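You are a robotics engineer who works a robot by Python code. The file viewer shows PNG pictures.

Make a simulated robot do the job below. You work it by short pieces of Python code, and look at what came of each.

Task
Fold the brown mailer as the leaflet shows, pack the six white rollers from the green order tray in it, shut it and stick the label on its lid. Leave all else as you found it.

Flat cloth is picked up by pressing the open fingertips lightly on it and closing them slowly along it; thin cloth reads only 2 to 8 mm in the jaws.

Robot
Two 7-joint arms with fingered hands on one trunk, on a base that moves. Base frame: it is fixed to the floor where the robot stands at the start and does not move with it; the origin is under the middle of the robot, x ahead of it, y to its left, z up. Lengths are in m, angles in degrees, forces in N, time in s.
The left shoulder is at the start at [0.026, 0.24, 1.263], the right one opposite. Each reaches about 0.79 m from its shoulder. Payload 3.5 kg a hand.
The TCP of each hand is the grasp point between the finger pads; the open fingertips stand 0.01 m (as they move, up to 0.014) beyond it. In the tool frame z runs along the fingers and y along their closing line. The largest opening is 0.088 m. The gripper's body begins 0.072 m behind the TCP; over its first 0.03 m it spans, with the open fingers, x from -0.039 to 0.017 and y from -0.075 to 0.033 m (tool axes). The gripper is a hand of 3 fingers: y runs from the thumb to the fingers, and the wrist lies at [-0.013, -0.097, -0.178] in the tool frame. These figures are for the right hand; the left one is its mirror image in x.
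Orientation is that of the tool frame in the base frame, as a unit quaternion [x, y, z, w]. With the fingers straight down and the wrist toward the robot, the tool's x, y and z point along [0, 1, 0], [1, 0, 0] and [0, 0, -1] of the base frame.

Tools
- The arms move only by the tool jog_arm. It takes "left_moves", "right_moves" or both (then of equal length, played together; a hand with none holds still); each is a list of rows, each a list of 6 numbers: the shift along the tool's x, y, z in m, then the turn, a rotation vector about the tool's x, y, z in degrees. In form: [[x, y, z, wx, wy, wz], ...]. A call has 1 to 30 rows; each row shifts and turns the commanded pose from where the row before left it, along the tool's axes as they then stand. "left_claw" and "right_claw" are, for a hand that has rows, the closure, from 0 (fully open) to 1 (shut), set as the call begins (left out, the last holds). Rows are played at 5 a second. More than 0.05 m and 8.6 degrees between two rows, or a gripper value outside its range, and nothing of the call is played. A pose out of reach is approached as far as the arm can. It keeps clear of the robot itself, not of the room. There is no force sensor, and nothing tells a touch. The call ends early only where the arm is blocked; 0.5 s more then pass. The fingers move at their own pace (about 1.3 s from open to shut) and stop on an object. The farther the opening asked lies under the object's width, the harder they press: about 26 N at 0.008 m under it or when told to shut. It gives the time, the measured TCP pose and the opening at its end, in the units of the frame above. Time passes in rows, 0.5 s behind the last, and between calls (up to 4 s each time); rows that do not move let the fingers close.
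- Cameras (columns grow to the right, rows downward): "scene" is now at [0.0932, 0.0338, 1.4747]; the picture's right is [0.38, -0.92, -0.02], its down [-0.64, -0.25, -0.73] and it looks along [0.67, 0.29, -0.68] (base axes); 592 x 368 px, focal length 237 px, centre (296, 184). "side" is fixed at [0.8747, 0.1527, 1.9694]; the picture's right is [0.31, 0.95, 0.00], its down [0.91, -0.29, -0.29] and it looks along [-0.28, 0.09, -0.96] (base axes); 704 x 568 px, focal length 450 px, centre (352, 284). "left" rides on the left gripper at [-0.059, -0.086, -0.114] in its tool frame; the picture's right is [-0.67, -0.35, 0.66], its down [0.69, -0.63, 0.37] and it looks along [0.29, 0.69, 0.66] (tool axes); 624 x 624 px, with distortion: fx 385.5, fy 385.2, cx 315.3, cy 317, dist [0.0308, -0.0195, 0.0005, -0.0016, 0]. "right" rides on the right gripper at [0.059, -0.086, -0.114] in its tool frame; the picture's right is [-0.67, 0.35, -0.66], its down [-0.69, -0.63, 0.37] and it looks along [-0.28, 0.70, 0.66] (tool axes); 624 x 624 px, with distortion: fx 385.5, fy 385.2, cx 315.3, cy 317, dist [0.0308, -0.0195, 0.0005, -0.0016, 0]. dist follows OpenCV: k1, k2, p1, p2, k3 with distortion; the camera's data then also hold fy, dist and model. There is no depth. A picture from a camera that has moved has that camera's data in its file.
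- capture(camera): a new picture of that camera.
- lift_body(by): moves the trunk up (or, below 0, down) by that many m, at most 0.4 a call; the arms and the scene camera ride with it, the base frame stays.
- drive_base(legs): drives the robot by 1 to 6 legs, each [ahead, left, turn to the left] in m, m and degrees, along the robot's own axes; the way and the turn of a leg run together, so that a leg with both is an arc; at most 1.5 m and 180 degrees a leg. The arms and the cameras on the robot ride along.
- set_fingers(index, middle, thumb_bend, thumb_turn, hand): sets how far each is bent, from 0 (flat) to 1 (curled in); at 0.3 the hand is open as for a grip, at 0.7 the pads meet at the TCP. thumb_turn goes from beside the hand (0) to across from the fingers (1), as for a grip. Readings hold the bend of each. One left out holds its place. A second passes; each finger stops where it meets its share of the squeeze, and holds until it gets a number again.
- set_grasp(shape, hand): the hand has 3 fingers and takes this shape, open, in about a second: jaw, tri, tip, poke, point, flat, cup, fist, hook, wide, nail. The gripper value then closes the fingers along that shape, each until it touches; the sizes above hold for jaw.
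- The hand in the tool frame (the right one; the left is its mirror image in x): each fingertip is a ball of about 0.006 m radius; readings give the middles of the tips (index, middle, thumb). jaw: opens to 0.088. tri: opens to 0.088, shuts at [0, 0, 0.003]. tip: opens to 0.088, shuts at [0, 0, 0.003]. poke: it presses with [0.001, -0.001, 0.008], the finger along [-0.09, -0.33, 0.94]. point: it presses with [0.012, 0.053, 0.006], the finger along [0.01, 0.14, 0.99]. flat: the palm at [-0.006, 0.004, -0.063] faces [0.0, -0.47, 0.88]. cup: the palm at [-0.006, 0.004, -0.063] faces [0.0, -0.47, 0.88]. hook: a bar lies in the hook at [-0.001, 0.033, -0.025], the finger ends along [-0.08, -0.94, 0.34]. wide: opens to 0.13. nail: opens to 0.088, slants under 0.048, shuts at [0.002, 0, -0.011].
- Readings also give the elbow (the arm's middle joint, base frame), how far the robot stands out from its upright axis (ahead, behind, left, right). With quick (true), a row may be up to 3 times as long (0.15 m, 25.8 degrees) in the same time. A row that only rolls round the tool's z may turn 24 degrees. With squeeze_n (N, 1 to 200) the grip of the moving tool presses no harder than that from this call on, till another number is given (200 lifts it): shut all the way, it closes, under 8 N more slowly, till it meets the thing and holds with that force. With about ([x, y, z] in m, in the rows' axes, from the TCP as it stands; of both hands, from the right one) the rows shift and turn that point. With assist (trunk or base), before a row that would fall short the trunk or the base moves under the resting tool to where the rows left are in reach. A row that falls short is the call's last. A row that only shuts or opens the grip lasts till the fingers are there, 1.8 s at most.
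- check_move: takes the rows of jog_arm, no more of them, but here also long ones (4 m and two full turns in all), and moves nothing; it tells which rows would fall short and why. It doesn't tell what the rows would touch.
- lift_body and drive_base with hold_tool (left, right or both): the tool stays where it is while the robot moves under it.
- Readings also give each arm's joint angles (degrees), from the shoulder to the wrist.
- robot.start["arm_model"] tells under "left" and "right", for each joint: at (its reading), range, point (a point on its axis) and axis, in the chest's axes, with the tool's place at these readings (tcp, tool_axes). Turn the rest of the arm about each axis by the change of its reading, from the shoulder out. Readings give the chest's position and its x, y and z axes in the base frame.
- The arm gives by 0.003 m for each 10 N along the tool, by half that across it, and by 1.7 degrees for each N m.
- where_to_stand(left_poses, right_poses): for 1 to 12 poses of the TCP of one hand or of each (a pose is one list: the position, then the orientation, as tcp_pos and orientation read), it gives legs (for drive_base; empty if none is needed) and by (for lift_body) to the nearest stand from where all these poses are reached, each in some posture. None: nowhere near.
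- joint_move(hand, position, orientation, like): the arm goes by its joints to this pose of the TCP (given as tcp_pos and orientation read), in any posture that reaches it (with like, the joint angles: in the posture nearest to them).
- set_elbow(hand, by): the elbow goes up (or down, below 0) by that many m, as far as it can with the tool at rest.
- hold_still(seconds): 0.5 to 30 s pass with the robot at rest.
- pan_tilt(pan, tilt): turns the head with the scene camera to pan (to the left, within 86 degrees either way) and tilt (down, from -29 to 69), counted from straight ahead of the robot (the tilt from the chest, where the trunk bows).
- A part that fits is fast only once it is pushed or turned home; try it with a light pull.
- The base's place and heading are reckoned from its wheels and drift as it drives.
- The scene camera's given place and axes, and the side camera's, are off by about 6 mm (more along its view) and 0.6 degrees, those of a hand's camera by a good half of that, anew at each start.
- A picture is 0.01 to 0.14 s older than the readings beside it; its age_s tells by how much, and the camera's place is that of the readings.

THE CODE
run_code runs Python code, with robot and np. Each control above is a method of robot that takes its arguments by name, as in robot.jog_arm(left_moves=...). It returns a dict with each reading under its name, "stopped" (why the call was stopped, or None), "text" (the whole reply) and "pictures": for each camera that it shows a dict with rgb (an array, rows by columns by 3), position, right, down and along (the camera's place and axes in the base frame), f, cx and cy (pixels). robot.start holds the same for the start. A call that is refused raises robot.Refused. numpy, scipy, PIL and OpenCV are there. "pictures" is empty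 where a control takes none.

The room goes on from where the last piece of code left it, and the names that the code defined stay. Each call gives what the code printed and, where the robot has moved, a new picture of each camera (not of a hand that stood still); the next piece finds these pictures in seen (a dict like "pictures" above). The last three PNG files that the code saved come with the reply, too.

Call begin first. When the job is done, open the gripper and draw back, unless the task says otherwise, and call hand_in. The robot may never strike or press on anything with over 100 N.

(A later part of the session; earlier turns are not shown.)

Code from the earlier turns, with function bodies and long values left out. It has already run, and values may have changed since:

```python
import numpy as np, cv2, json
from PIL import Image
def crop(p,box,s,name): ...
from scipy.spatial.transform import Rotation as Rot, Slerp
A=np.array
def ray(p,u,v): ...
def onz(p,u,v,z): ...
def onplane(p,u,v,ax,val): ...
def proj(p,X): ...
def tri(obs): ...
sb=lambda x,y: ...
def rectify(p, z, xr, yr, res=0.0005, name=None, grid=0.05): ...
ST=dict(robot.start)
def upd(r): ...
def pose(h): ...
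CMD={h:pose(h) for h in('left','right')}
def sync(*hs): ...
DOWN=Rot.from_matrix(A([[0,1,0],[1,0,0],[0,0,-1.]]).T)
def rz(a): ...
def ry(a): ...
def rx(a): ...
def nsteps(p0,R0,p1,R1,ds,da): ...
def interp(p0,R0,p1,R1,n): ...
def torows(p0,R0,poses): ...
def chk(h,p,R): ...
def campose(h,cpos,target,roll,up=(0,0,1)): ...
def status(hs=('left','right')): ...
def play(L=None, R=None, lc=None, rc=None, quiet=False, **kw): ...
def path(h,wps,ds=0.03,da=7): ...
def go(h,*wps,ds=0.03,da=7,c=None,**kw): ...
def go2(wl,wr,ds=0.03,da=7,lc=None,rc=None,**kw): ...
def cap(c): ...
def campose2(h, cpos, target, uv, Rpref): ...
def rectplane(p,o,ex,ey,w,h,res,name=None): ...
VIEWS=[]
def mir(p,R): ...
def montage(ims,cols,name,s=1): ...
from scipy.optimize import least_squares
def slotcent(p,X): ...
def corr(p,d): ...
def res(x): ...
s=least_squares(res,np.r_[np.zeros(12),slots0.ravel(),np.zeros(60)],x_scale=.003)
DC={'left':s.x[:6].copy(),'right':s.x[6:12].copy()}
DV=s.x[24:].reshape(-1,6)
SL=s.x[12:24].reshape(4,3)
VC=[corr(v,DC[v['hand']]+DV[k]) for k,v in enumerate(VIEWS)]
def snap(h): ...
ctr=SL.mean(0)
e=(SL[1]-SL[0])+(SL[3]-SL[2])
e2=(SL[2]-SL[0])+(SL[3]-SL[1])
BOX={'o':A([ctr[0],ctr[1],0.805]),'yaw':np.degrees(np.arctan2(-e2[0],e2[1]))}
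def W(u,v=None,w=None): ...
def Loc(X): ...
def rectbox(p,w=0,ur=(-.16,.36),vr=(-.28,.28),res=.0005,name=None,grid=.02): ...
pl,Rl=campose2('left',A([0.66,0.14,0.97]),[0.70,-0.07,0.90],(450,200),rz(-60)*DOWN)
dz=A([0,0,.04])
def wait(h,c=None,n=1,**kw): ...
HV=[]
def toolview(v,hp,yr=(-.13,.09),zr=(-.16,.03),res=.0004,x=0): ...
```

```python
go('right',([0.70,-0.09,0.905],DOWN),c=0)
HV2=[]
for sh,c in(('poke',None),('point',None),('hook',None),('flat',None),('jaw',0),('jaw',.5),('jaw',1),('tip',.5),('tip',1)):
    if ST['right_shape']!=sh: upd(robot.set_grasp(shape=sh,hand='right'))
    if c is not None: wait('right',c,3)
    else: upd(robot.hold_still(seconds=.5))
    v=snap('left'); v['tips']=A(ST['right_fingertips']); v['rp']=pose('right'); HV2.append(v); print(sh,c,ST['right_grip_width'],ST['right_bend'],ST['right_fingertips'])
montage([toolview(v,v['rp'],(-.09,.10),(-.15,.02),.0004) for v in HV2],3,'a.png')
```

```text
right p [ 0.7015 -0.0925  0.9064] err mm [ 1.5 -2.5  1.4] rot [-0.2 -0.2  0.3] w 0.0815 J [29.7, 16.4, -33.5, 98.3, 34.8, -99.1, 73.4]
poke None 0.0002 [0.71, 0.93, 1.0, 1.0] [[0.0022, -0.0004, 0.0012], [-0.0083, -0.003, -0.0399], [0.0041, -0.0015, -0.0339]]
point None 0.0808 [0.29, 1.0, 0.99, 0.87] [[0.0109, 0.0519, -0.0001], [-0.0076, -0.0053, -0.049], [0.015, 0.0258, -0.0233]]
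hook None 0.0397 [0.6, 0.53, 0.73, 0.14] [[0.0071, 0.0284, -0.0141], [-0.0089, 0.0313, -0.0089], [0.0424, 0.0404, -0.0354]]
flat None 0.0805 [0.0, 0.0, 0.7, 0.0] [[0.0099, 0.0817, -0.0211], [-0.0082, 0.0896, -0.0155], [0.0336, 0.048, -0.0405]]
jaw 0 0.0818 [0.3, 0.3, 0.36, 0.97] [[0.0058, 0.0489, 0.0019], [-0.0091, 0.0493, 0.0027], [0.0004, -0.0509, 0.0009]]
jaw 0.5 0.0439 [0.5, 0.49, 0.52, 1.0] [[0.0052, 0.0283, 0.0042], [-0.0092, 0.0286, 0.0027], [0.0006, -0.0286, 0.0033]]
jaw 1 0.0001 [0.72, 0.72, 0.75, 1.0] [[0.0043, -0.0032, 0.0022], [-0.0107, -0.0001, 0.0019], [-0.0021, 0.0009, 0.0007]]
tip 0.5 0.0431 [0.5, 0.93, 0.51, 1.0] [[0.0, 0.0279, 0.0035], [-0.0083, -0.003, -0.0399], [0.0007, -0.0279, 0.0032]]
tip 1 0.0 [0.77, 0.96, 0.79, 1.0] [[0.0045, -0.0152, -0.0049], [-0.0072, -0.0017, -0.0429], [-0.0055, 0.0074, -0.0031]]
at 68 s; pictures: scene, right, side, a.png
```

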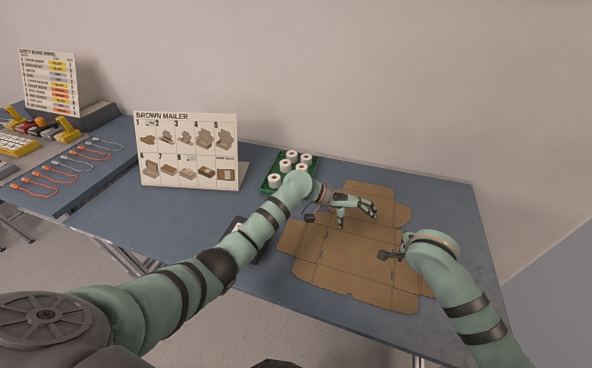

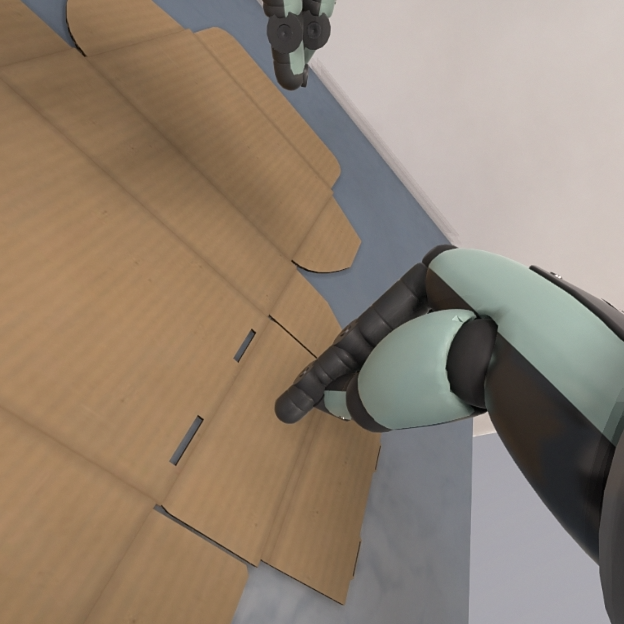

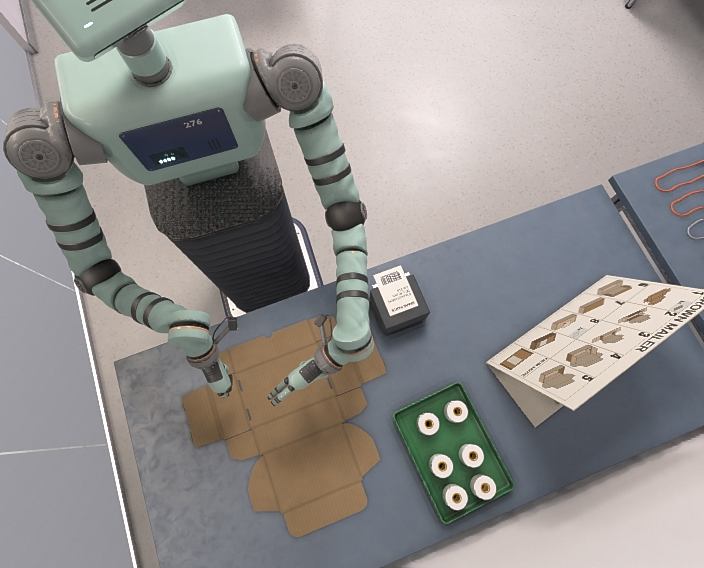

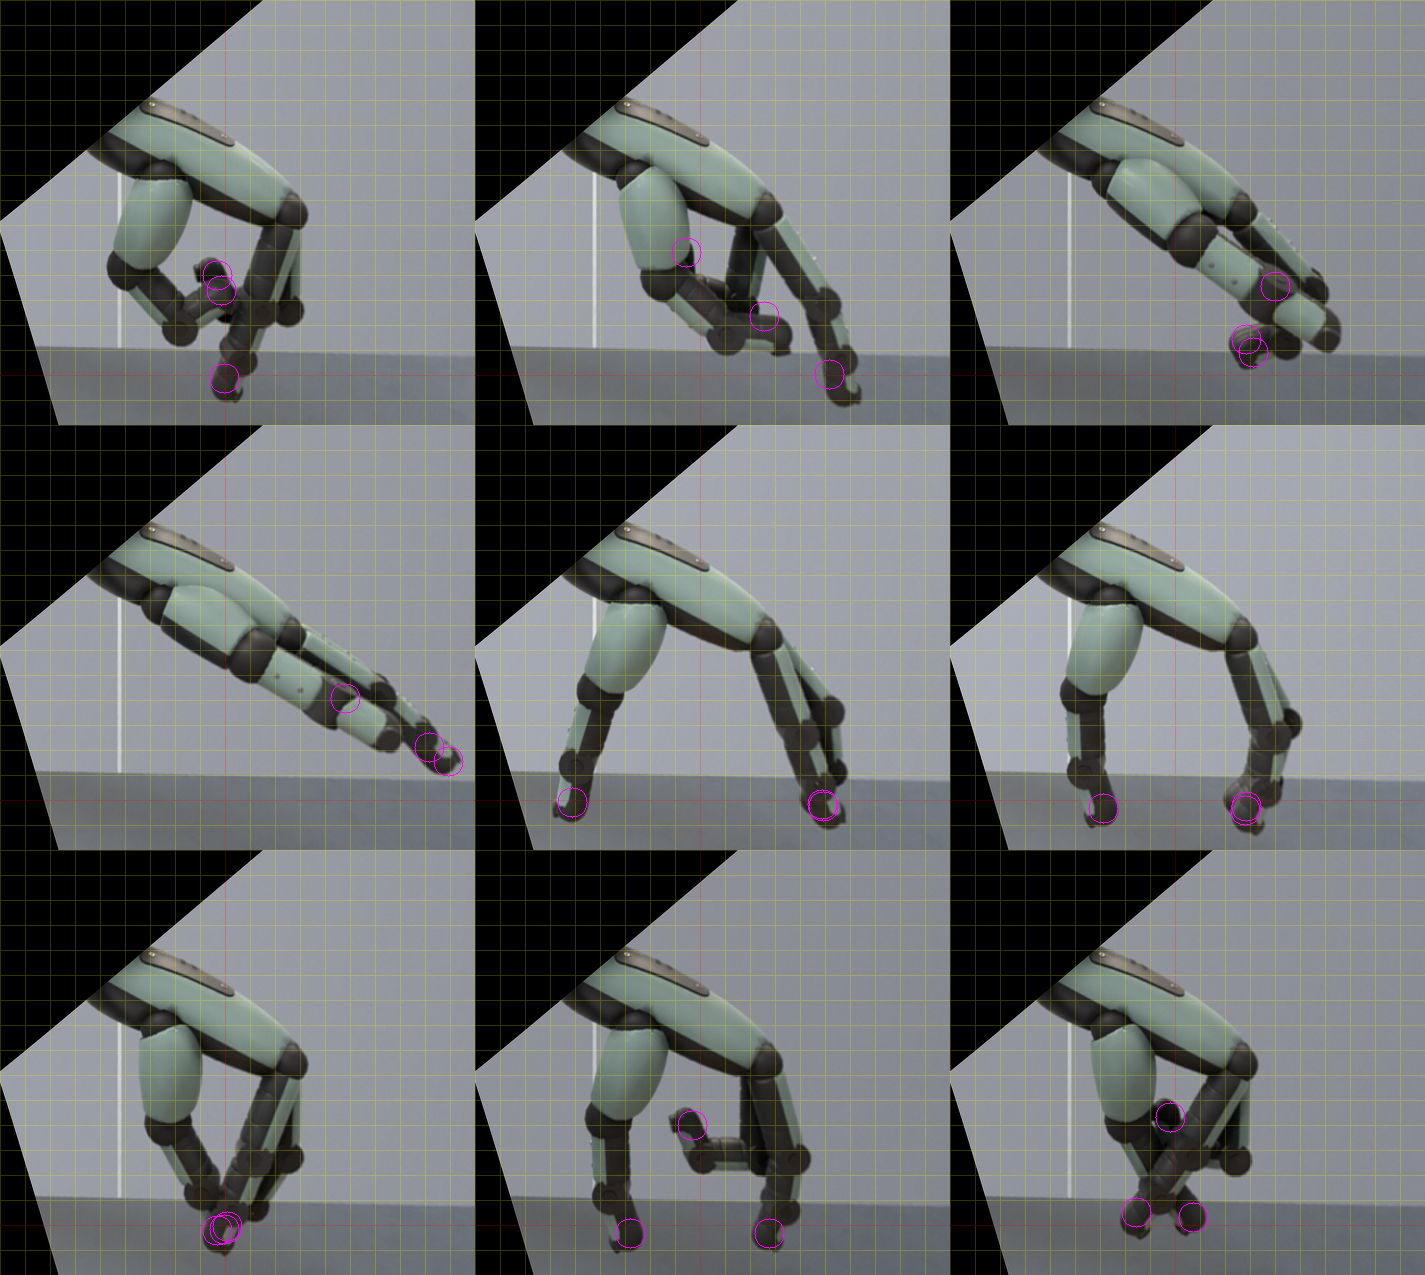

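```python
def trim(h,k=.5):
    p,R=pose(h); CMD[h]=(CMD[h][0]+k*(p-CMD[h][0]), Rot.from_rotvec(k*(R*CMD[h][1].inv()).as_rotvec())*CMD[h][1])
def ori(yaw=0,pitch=0,roll=0):
    # yaw about vertical (box frame); pitch>0: fingers point forward (index rises against thumb); roll>0: tips swing toward tool +x
    return rz(BOX['yaw']+yaw)*ry(-pitch)*rx(roll)*DOWN
def at(X,R,tip=(0,0,0)): return (W(X)-R.apply(tip),R)
def tipsL(h):
    p,R=pose(h); return A([Loc(p+R.apply(t)) for t in ST[h+'_fingertips']])
def shape(h,s): upd(robot.set_grasp(shape=s,hand=h))
trim('right',.7); trim('left',.5)
wait('right',0.3,2); shape('right','nail')
TH=A([0,-0.0245,-0.0115])
Rr=ori(0,12); Rl=ori(-75,0)
print(chk('left',*at([0.035,0.05,0.02],Rl)));print(chk('right',*at([-0.152,-0.05,0.02],Rr,TH)))
go('right',at([-0.152,-0.05,0.05],Rr,TH),c=0.6); trim('right')
go('left',at([0.035,0.05,0.07],Rl),at([0.035,0.05,0.025],Rl),c=0.3); trim('left')
print(tipsL('left'),tipsL('right'),ST['right_fingertips'])
```

```text
every row is in reach
left fingertips at the last pose, as now bent (base frame): [[0.774, 0.021, 0.823], [0.787, 0.024, 0.823], [0.748, 0.117, 0.824]]
every row is in reach
right fingertips at the last pose, as now bent (base frame): [[0.655, -0.037, 0.827], [0.597, -0.048, 0.857], [0.56, -0.042, 0.807]]
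right p [ 0.6087 -0.0402  0.8484] err mm [ 0.1  0.3 -0.4] rot [0.2 0.1 0.1] w 0.0374 J [15.9, 17.1, -52.1, 106.7, 5.3, -86.8, 84.8]
left p [0.7633 0.069  0.8306] err mm [-0.4  1.1  0.6] rot [0.1 0.  0.1] w 0.063 J [47.7, 10.2, -22.2, 43.6, 79.8, -72.9, -42.2]
[[0.0399 0.0141 0.0214]
 [0.0531 0.0176 0.0226]
 [0.0251 0.087  0.0225]] [[-0.104  -0.0482  0.0583]
 [-0.1355 -0.0568  0.0816]
 [-0.1516 -0.0489  0.0498]] [[0.0016, 0.0242, -0.0098], [-0.0069, -0.0019, -0.0391], [0.0009, -0.0241, -0.0113]]
at 75 s; pictures: scene, right, left, side
```

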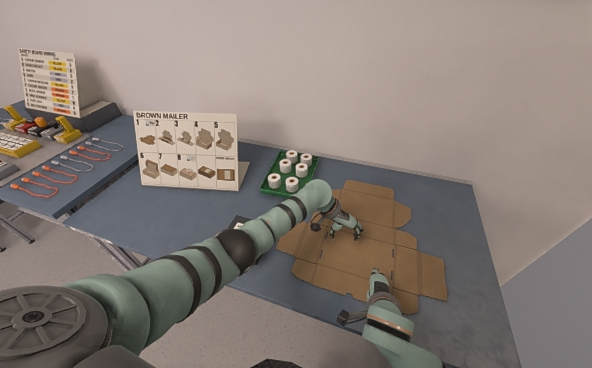

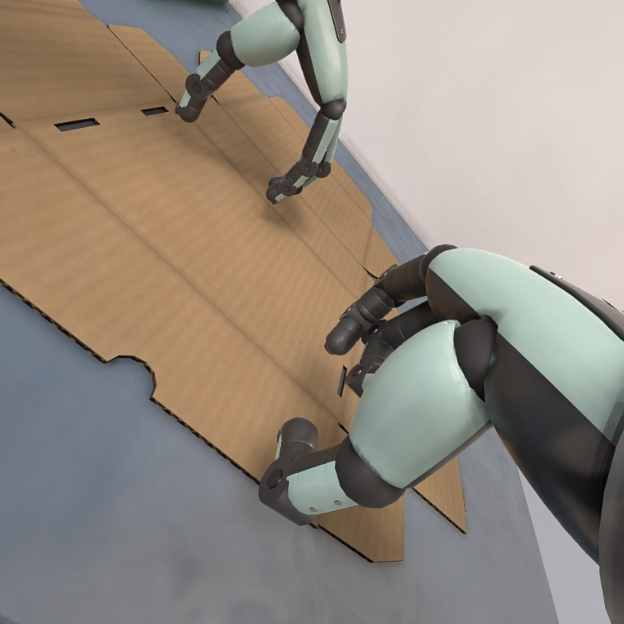

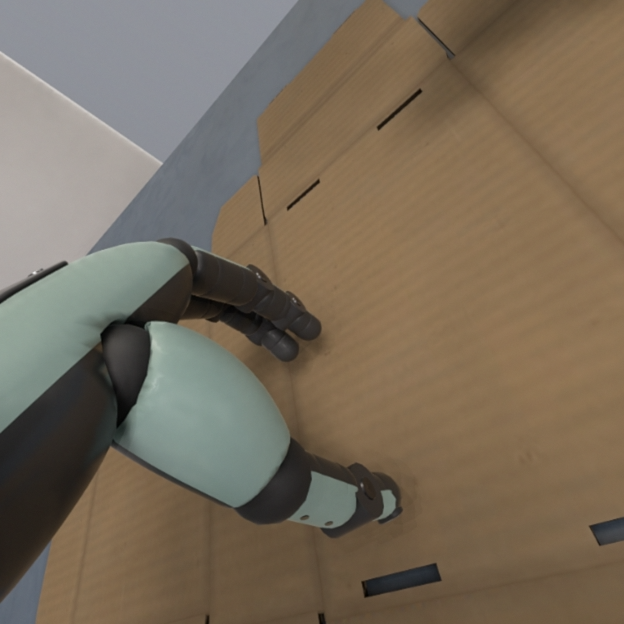

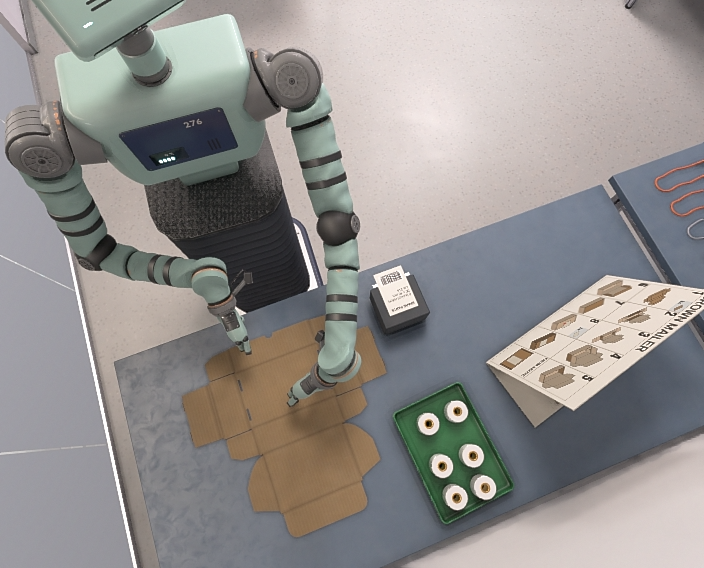

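```python
def mv(h,d,ds=0.03,c=None,quiet=True,**kw):
    return go(h,CMD[h][0]+rz(BOX['yaw']).apply(d),ds=ds,c=c,quiet=quiet,**kw)
def rep(h):
    p,R=pose(h); t=tipsL(h)*1000
    print(h[0],'cmd',(Loc(CMD[h][0])*1000).round(1),'err',(rz(-BOX['yaw']).apply(p-CMD[h][0])*1000).round(1),'tips',t.round(1).tolist(),'bend',ST[h+'_bend'])
mv('left',[0,0,-.010]); rep('left')
for i in range(7):
    mv('left',[0,0,-.0015]); rep('left')
```

```text
l cmd [34.8 50.5 15.3] err [-1.7 -0.7 -0.9] tips [[38.4, 12.9, 10.2], [51.6, 16.4, 11.5], [23.5, 85.8, 11.3]] bend [0.42, 0.42, 0.42, 0.99]
l cmd [34.8 50.5 13.8] err [-1.5 -0.2 -0.1] tips [[38.6, 13.3, 9.5], [51.8, 16.9, 10.7], [23.7, 86.3, 10.6]] bend [0.42, 0.42, 0.42, 0.99]
l cmd [34.8 50.5 12.3] err [-1.4  0.9  1.1] tips [[38.6, 14.4, 9.2], [51.9, 18.0, 10.5], [23.8, 87.4, 10.3]] bend [0.42, 0.42, 0.42, 0.99]
l cmd [34.8 50.5 10.8] err [-2.2 -1.2  0.2] tips [[37.9, 12.4, 6.8], [51.2, 16.0, 8.1], [23.1, 85.3, 7.9]] bend [0.42, 0.42, 0.42, 0.99]
l cmd [34.8 50.5  9.3] err [-0.3  0.3 -0.4] tips [[39.8, 13.9, 4.7], [53.0, 17.5, 6.0], [25.0, 86.8, 5.8]] bend [0.42, 0.42, 0.42, 0.99]
l cmd [34.8 50.5  7.8] err [-0.4 -0.1 -0.6] tips [[39.7, 13.4, 3.0], [53.0, 17.0, 4.2], [24.8, 86.3, 4.1]] bend [0.42, 0.42, 0.42, 0.99]
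l cmd [34.8 50.5  6.3] err [-0.4  0.4  1. ] tips [[39.8, 13.9, 3.4], [53.0, 17.5, 4.6], [24.8, 86.8, 3.9]] bend [0.42, 0.42, 0.41, 0.99]
l cmd [34.8 50.5  4.8] err [-0.5  0.2  2.3] tips [[39.7, 13.7, 3.2], [52.9, 17.3, 4.5], [24.7, 86.6, 3.6]] bend [0.42, 0.42, 0.41, 0.99]
at 80 s; pictures: scene, left, side
```

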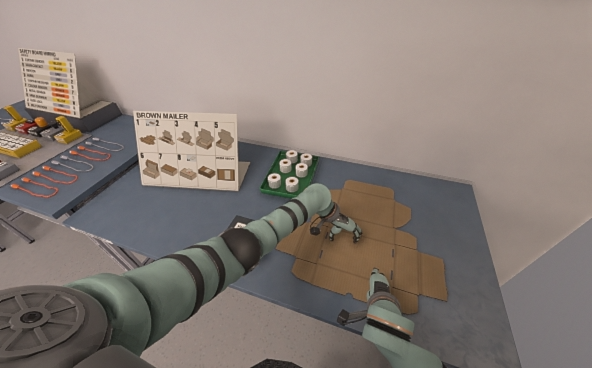

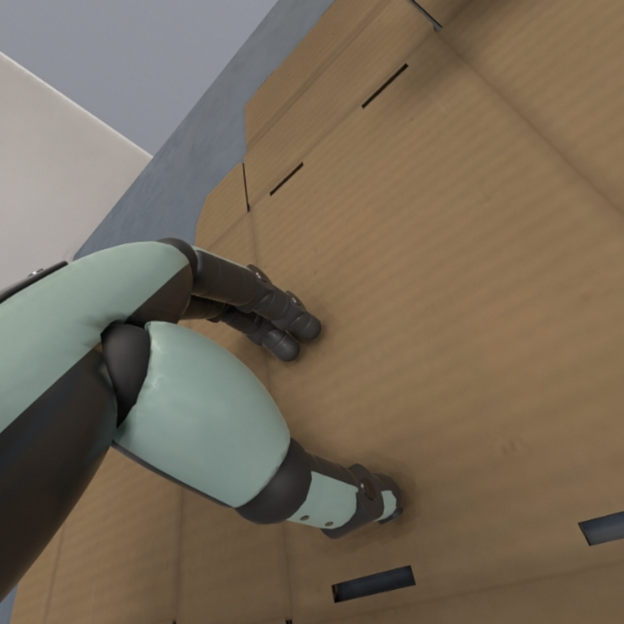

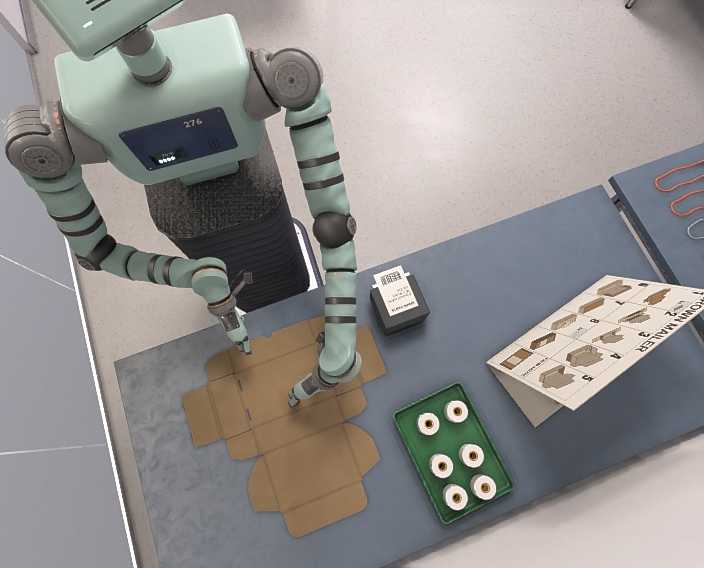

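```python
mv('left',[0,0,-.001])
go('right',at([-0.150,-0.05,0.010],Rr,TH),quiet=True); rep('right')
for i in range(6):
    mv('right',[0,0,-.0015]); rep('right')
```

```text
r cmd [-123.6  -50.     3.8] err [-1.7 -0.3  0.3] tips [[-103.7, -48.7, 18.7], [-135.3, -57.4, 41.9], [-151.3, -49.5, 10.2]] bend [0.62, 0.93, 0.42, 1.0]
r cmd [-123.6  -50.     2.3] err [-0.6 -1.   1.2] tips [[-102.6, -49.4, 18.1], [-134.2, -58.0, 41.3], [-150.1, -50.1, 9.6]] bend [0.62, 0.93, 0.42, 1.0]
r cmd [-123.6  -50.     0.8] err [-1.2 -0.7 -0. ] tips [[-103.2, -49.2, 15.4], [-134.7, -57.8, 38.6], [-150.7, -49.9, 6.9]] bend [0.62, 0.93, 0.42, 1.0]
r cmd [-123.6  -50.    -0.7] err [-1.5 -0.4  1.5] tips [[-103.5, -48.9, 15.4], [-135.1, -57.5, 38.6], [-151.1, -49.6, 6.9]] bend [0.62, 0.93, 0.42, 1.0]
r cmd [-123.6  -50.    -2.2] err [ 0.4 -0.5 -0.2] tips [[-101.6, -48.9, 12.2], [-133.2, -57.5, 35.5], [-149.2, -49.7, 3.7]] bend [0.62, 0.93, 0.42, 1.0]
r cmd [-123.6  -50.    -3.7] err [0.5 0.6 0.3] tips [[-101.5, -47.9, 11.2], [-133.1, -56.5, 34.4], [-149.0, -48.6, 2.7]] bend [0.62, 0.93, 0.42, 1.0]
r cmd [-123.6  -50.    -5.2] err [0.2 0.3 0.2] tips [[-101.8, -48.1, 9.6], [-133.4, -56.8, 32.8], [-149.4, -48.9, 1.1]] bend [0.62, 0.93, 0.42, 1.0]
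at 86 s; pictures: scene, right, left, side
```

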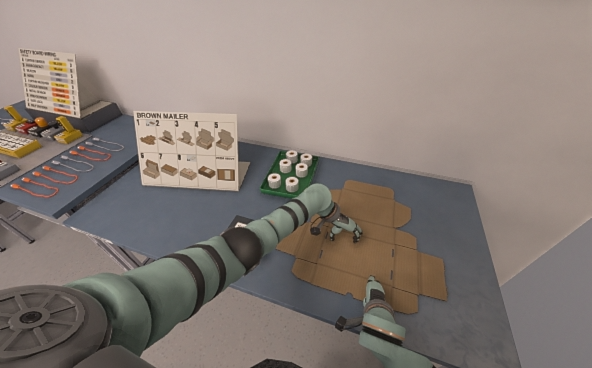

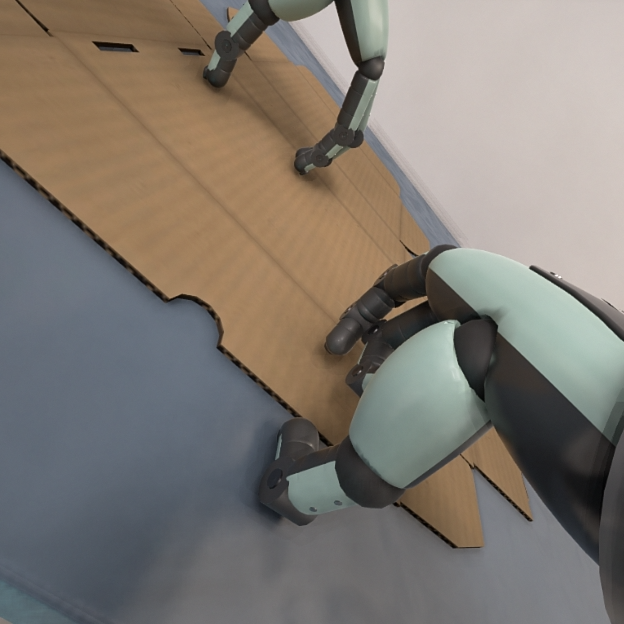

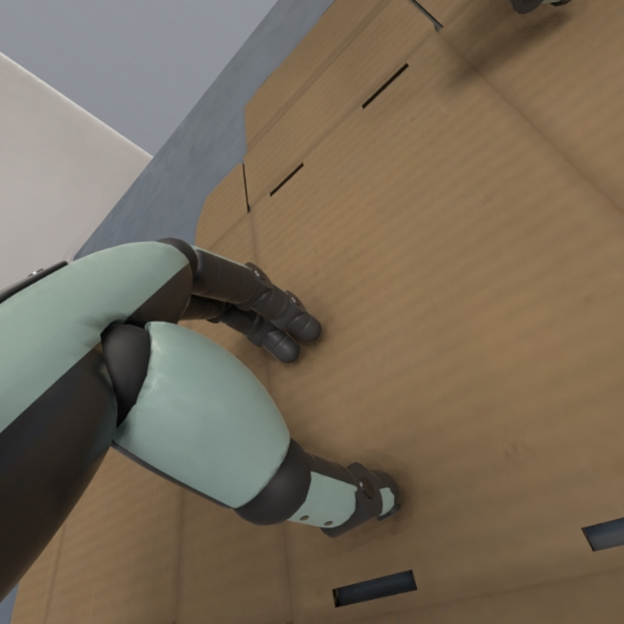

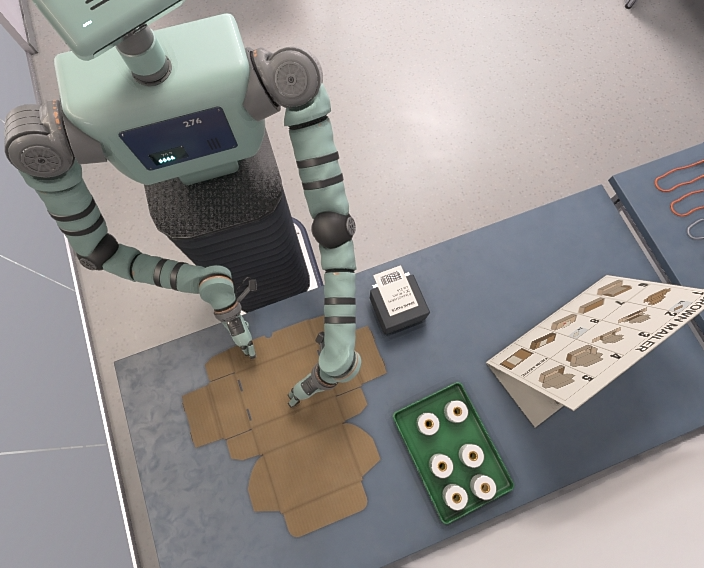

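```python
for i in range(3):
    mv('right',[0,0,-.001]); rep('right')
```

```text
r cmd [-123.6  -50.    -6.2] err [0.8 0.2 0.7] tips [[-101.2, -48.3, 9.1], [-132.7, -56.9, 32.4], [-149.1, -49.6, 1.7]] bend [0.62, 0.93, 0.43, 1.0]
r cmd [-123.6  -50.    -7.2] err [1.  0.2 1.8] tips [[-101.0, -48.2, 9.2], [-132.5, -56.9, 32.5], [-148.9, -49.7, 1.8]] bend [0.62, 0.93, 0.43, 1.0]
r cmd [-123.6  -50.    -8.2] err [0.9 0.2 2.4] tips [[-101.0, -48.3, 8.7], [-132.5, -56.8, 32.1], [-148.9, -49.6, 1.5]] bend [0.62, 0.93, 0.43, 1.0]
at 87 s; pictures: scene, side
```

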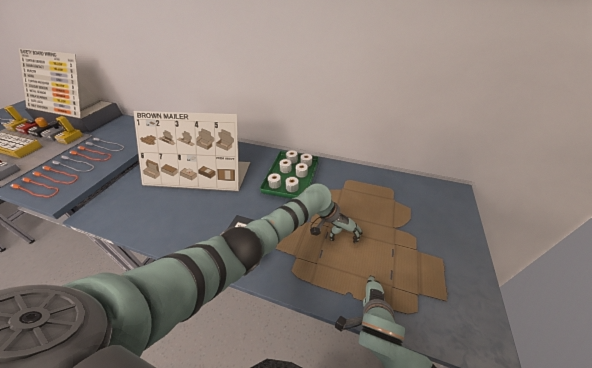

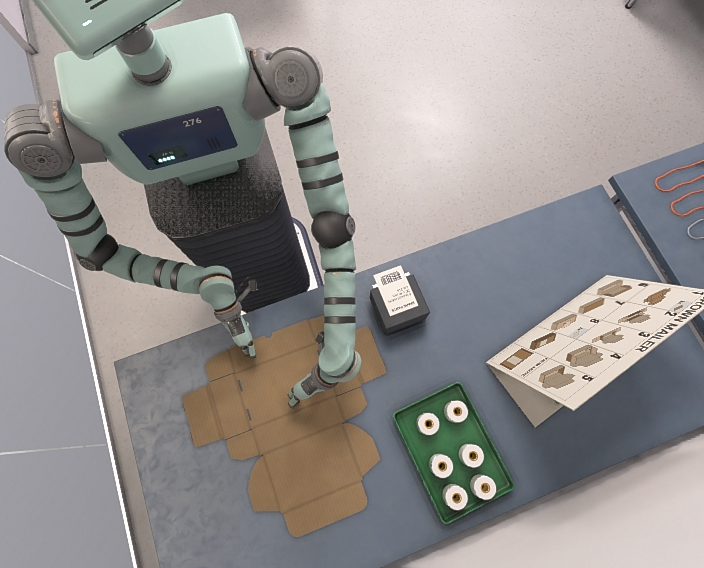

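```python
mv('right',[0,0,.0015]); ims=[]
for i in range(6):
    mv('right',[.003,0,0]); rep('right'); ims.append(snap('right')['rgb'][250:560,130:440])
montage(ims,3,'a.png',1.5)
```

```text
r cmd [-120.6  -50.    -6.7] err [-0.9  0.6  2.3] tips [[-99.8, -47.8, 10.1], [-131.2, -56.5, 33.5], [-147.9, -49.0, 1.4]] bend [0.62, 0.93, 0.41, 1.0]
r cmd [-117.6  -50.    -6.7] err [-1.3  0.4  2.3] tips [[-97.2, -48.0, 10.1], [-128.7, -56.7, 33.5], [-145.3, -49.2, 1.4]] bend [0.62, 0.93, 0.41, 1.0]
r cmd [-114.6  -50.    -6.7] err [-1.1  1.3  2.4] tips [[-94.1, -47.1, 10.2], [-125.5, -55.7, 33.6], [-141.0, -47.5, 2.3]] bend [0.62, 0.93, 0.42, 1.0]
r cmd [-111.6  -50.    -6.7] err [-1.4  2.1  2. ] tips [[-91.3, -46.3, 9.8], [-122.8, -54.9, 33.2], [-140.0, -47.0, 1.2]] bend [0.62, 0.93, 0.41, 1.0]
r cmd [-108.6  -50.    -6.7] err [-2.6  1.2  0.9] tips [[-89.5, -47.2, 8.7], [-121.0, -55.8, 32.1], [-137.6, -48.8, 1.0]] bend [0.62, 0.93, 0.41, 1.0]
r cmd [-105.6  -50.    -6.7] err [-2.4  0.1  2. ] tips [[-86.3, -48.3, 9.8], [-117.7, -57.0, 33.2], [-134.3, -50.0, 2.1]] bend [0.62, 0.93, 0.41, 1.0]
at 92 s; pictures: scene, right, side, a.png
```

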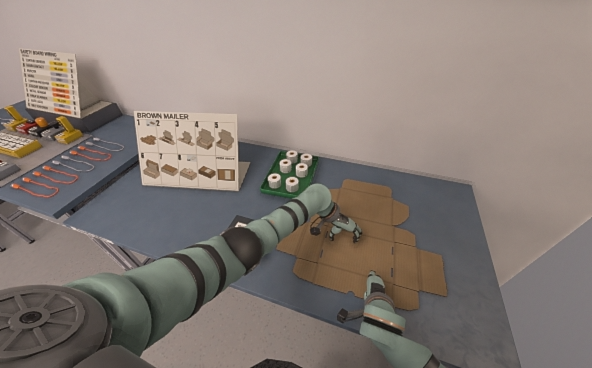

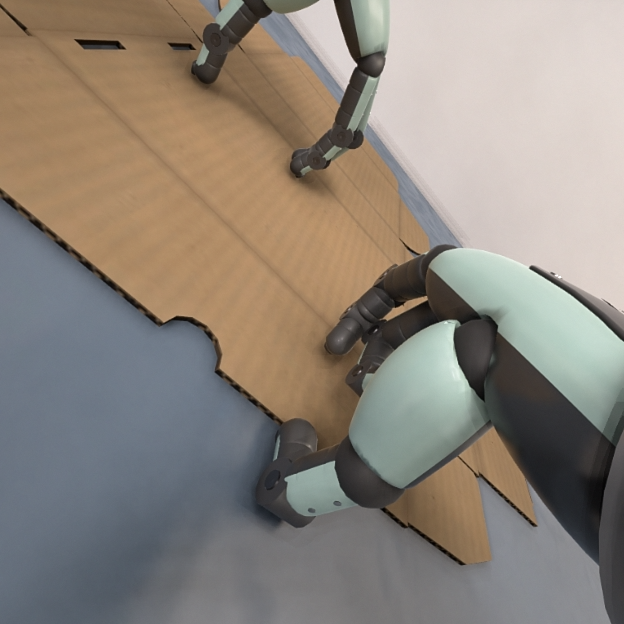

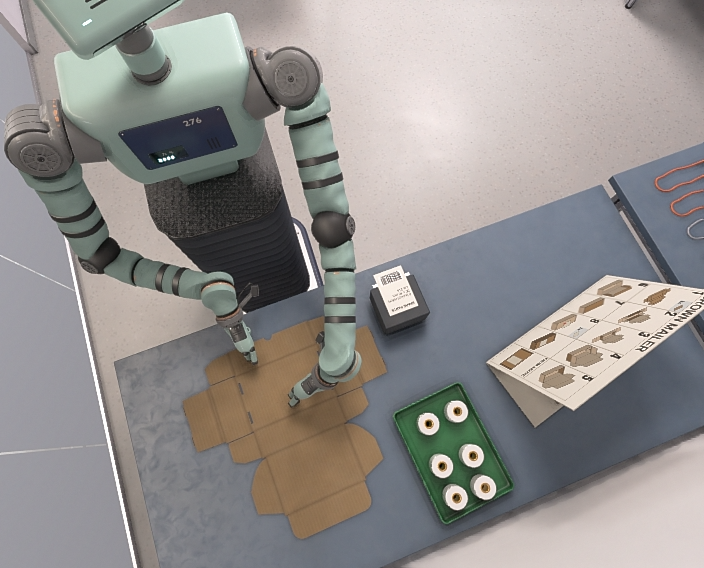

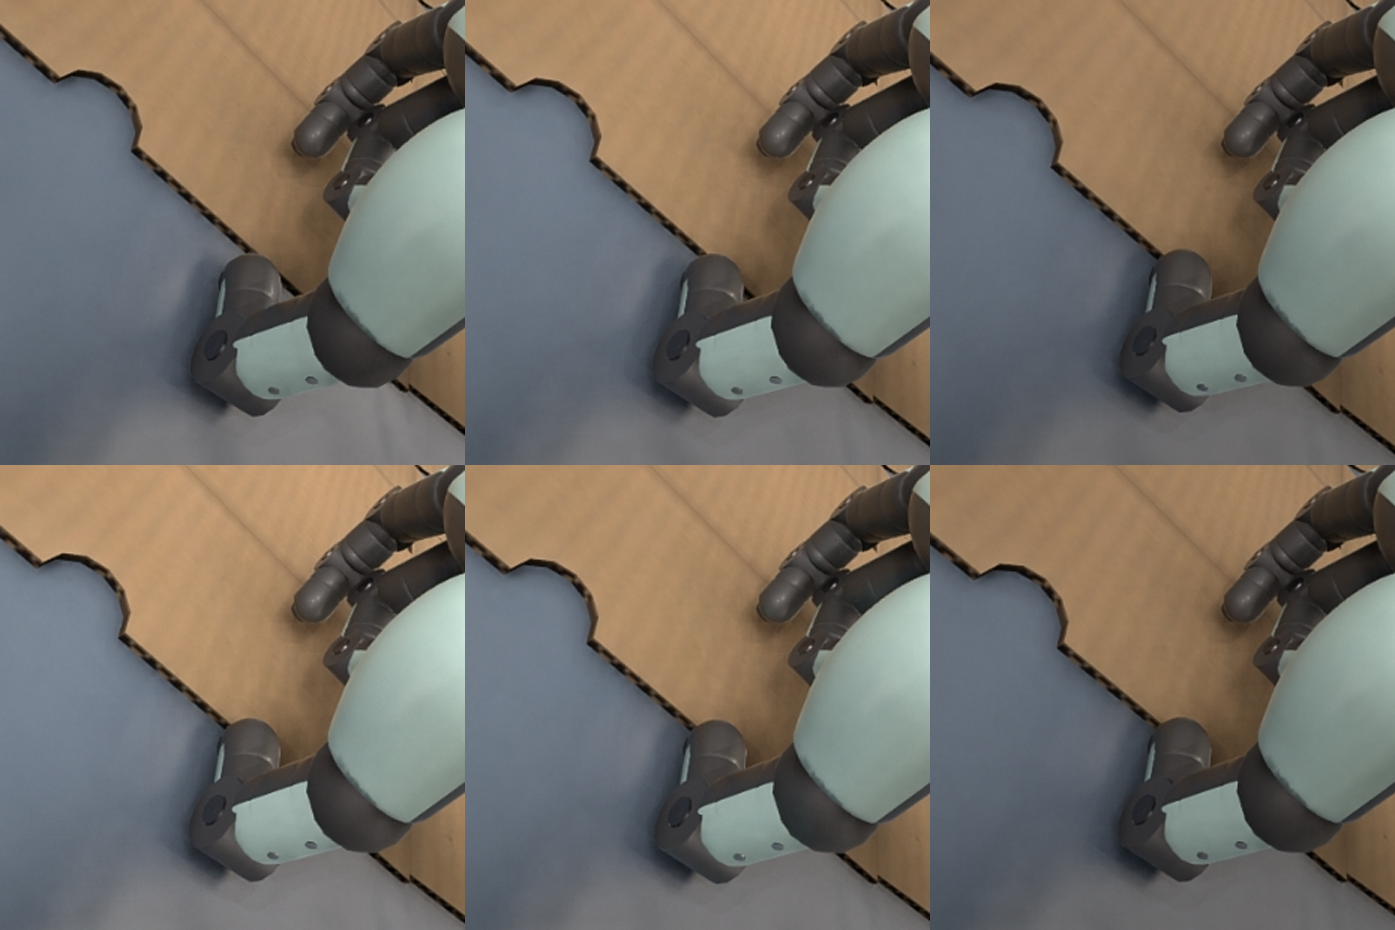

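```python
ims=[]
for d in([0,0,.003],[0.0003,0,.003],[.0005,0,.003],[.001,0,.003]):
    mv('right',d); rep('right'); ims.append(snap('right')['rgb'][250:560,130:440])
montage(ims,2,'a.png',1.5)
```

```text
r cmd [-105.6  -50.    -3.7] err [-2.2 -1.1 -0.2] tips [[-86.1, -49.5, 10.6], [-117.6, -58.2, 34.0], [-132.8, -49.8, 2.5]] bend [0.62, 0.93, 0.41, 1.0]
r cmd [-105.3  -50.    -0.7] err [-1.5  1.1 -0.3] tips [[-85.2, -47.3, 13.6], [-116.7, -56.0, 36.8], [-132.2, -46.1, 5.2]] bend [0.62, 0.93, 0.42, 1.0]
r cmd [-104.8  -50.     2.3] err [ 0.4  0.3 -1.7] tips [[-82.7, -48.1, 15.2], [-114.3, -56.9, 38.4], [-127.8, -47.1, 8.4]] bend [0.62, 0.93, 0.45, 1.0]
r cmd [-103.8  -50.     5.3] err [-0.8  1.2 -0.8] tips [[-83.0, -47.2, 19.1], [-114.7, -55.8, 42.3], [-129.6, -48.0, 10.7]] bend [0.62, 0.93, 0.42, 1.0]
at 94 s; pictures: scene, right, side, a.png
```

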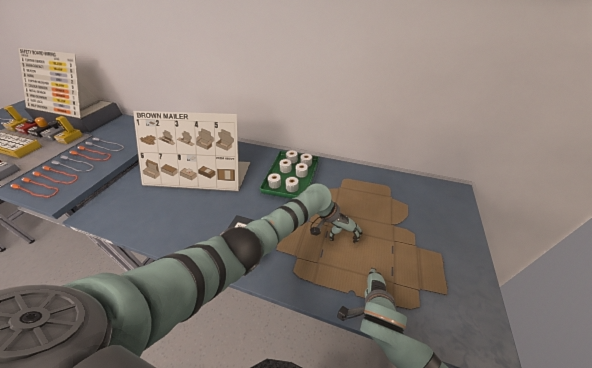

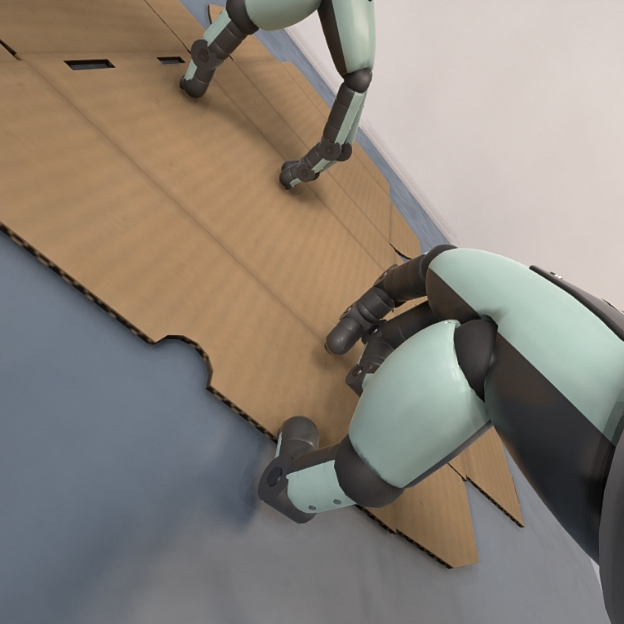

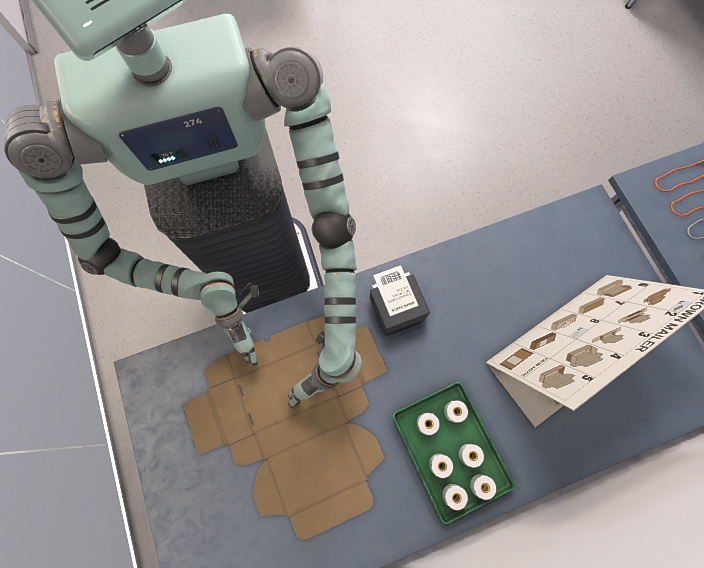

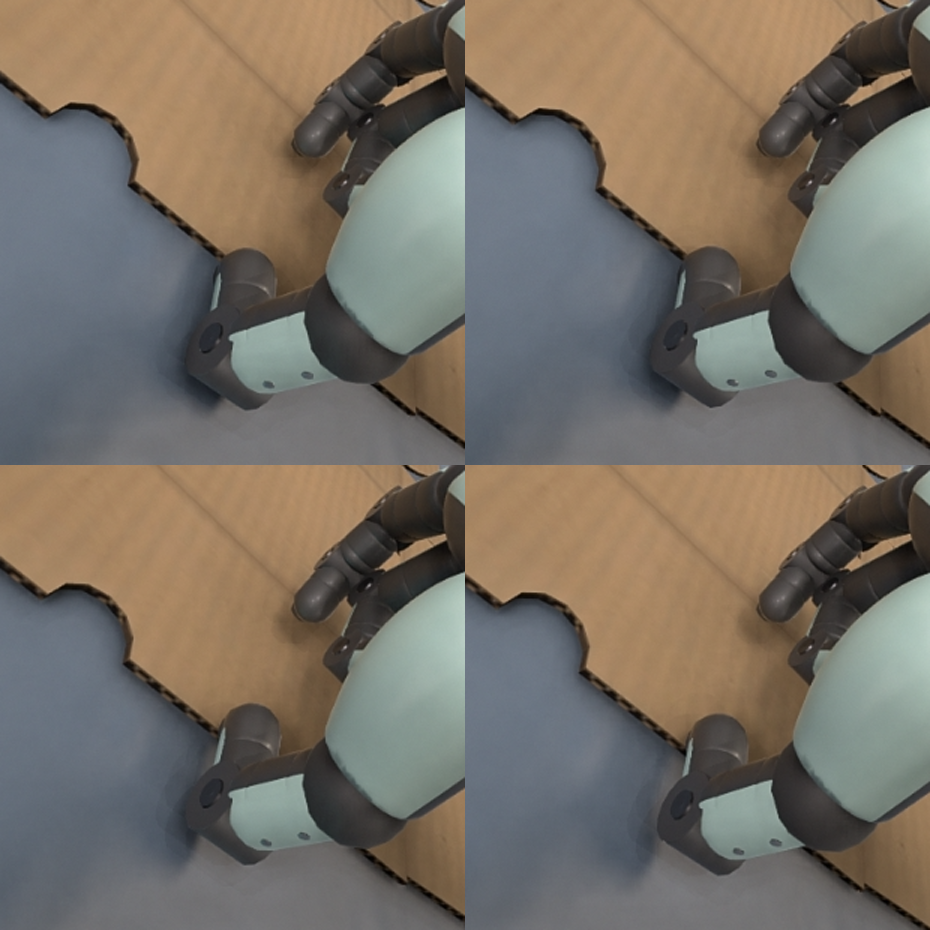

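```python
BOX['o'][2]=0.8025
ANG={k:0. for k in 'F B FL FR BL BR L R L2 R2 L3 R3 lid tuck DL DR'.split()}
def hinge(pt,ax,deg):
    R=Rot.from_rotvec(A(ax,float)*np.radians(deg)); T=np.eye(4); T[:3,:3]=R.as_matrix(); T[:3,3]=A(pt,float)-R.apply(pt); return T
HZ=-0.0012
def frames(a):
    T={'base':np.eye(4)}
    T['F']=hinge([-.071,0,HZ],[0,1,0],a['F']); T['B']=hinge([.071,0,HZ],[0,-1,0],a['B'])
    T['lid']=T['B']@hinge([.139,0,HZ],[0,-1,0],a['lid']); T['tuck']=T['lid']@hinge([.277,0,HZ],[0,-1,0],a['tuck'])
    for n,s in(('L',1),('R',-1)):
        T['F'+n]=T['F']@hinge([0,s*.110,HZ],[s,0,0],a['F'+n]); T['B'+n]=T['B']@hinge([0,s*.110,HZ],[s,0,0],a['B'+n])
        T['D'+n]=T['lid']@hinge([0,s*.102,HZ],[s,0,0],a['D'+n])
        T[n]=hinge([0,s*.113,HZ],[s,0,0],a[n]); T[n+'2']=T[n]@hinge([0,s*.180,HZ],[s,0,0],a[n+'2']); T[n+'3']=T[n+'2']@hinge([0,s*.187,HZ],[s,0,0],a[n+'3'])
    return T
POLY={'base':[[(-.071,-.113),(-.071,.113),(.071,.113),(.071,-.113)]],
 'F':[[(-.071,-.110),(-.138,-.110),(-.138,-.011),(-.130,-.008),(-.127,0),(-.130,.008),(-.138,.011),(-.138,.110),(-.071,.110)]],
 'B':[[(.071,-.110),(.139,-.110),(.139,.110),(.071,.110)]],'lid':[[(.139,-.102),(.277,-.102),(.277,.102),(.139,.102)]],
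 'tuck':[[(.277,-.097),(.319,-.097),(.332,-.092),(.337,-.079),(.337,.079),(.332,.092),(.319,.097),(.277,.097)]]}
for n,s in(('L',1),('R',-1)):
    for u0 in(-.0378,.0378): POLY['base'].append([(u0-.0147,s*.1043),(u0+.0147,s*.1043),(u0+.0147,s*.109),(u0-.0147,s*.109)])
    for w,q in(('F',-1),('B',1)): POLY[w+n]=[[(q*.0745,s*.110),(q*.0745,s*.174),(q*.078,s*.177),(q*.121,s*.177),(q*.1335,s*.152),(q*.1365,s*.110)]]
    POLY['D'+n]=[[(.141,s*.102),(.144,s*.116),(.153,s*.128),(.172,s*.144),(.199,s*.160),(.250,s*.160),(.270,s*.102)]]
    POLY[n]=[[(-.0725,s*.113),(-.0725,s*.180),(.0725,s*.180),(.0725,s*.113)]]
    POLY[n+'2']=[[(-.069,s*.180),(-.069,s*.187),(.069,s*.187),(.069,s*.180)]]
    POLY[n+'3']=[[(-.069,s*.187),(-.0655,s*.252),(.0655,s*.252),(.069,s*.187)]]
def mpt(panel,u,v,w=0,a=None): return (frames(a or ANG)[panel]@A([u,v,w,1]))[:3]
def overlay(p,s=1,box=None,only=None,col=(0,255,255)):
    im=cv2.resize(p['rgb'],None,fx=s,fy=s,interpolation=cv2.INTER_CUBIC); ov=im.copy(); T=frames(ANG)
    for k,ps in POLY.items():
        if only and k not in only: continue
        for pl_ in ps:
            pl_=A(pl_+pl_[:1]); pts=np.concatenate([np.linspace(pl_[i],pl_[i+1],8) for i in range(len(pl_)-1)])
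            X=W((T[k]@np.c_[pts,np.zeros(len(pts)),np.ones(len(pts))].T).T[:,:3])
            d=X-p['position']; ok=(d@p['along'])>0.55*np.linalg.norm(d,axis=1); uv=(proj(p,X)+.5)*s-.5
            for i in range(len(uv)-1):
                if ok[i] and ok[i+1]: cv2.line(ov,tuple((uv[i]*16).astype(int)),tuple((uv[i+1]*16).astype(int)),col,1,cv2.LINE_AA,4)
    im=cv2.addWeighted(im,.4,ov,.6,0)
    if box: im=im[int(box[1]*s):int(box[3]*s),int(box[0]*s):int(box[2]*s)]
    return im
def fit(obs,pars,pose_=True):
    # obs: (cam,(panel,u,v[,w]),(px,py))
    o0=BOX['o'].copy()
    def setx(x):
        if pose_: BOX['o']=A([x[0],x[1],o0[2]]); BOX['yaw']=x[2]
        for k,val in zip(pars,x[3:]): ANG[k]=float(val)
    x0=A([o0[0],o0[1],BOX['yaw']]+[ANG[k] for k in pars],float)
    def f(x):
        setx(x); return np.r_[np.concatenate([proj(c,W(mpt(*m)))[0]-A(px) for c,m,px in obs]),(x-x0)*A([20,20,.02]+[.003]*len(pars))]
    r=least_squares(f,x0,x_scale=A([.001,.001,1]+[1]*len(pars))); setx(r.x)
    print('box',BOX['o'],round(BOX['yaw'],2),{k:round(ANG[k],1) for k in pars},'res',r.fun[:2*len(obs)].round(1))
def save(im,name='a.png'): Image.fromarray(im).save(name)
cl,cr=snap('left'),snap('right')
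montage([overlay(cl,1.3),overlay(cr,1.3)],2,'a.png'); montage([cl['rgb'],cr['rgb']],2,'b.png')
```

```text
at 94 s; pictures: a.png, b.png
```

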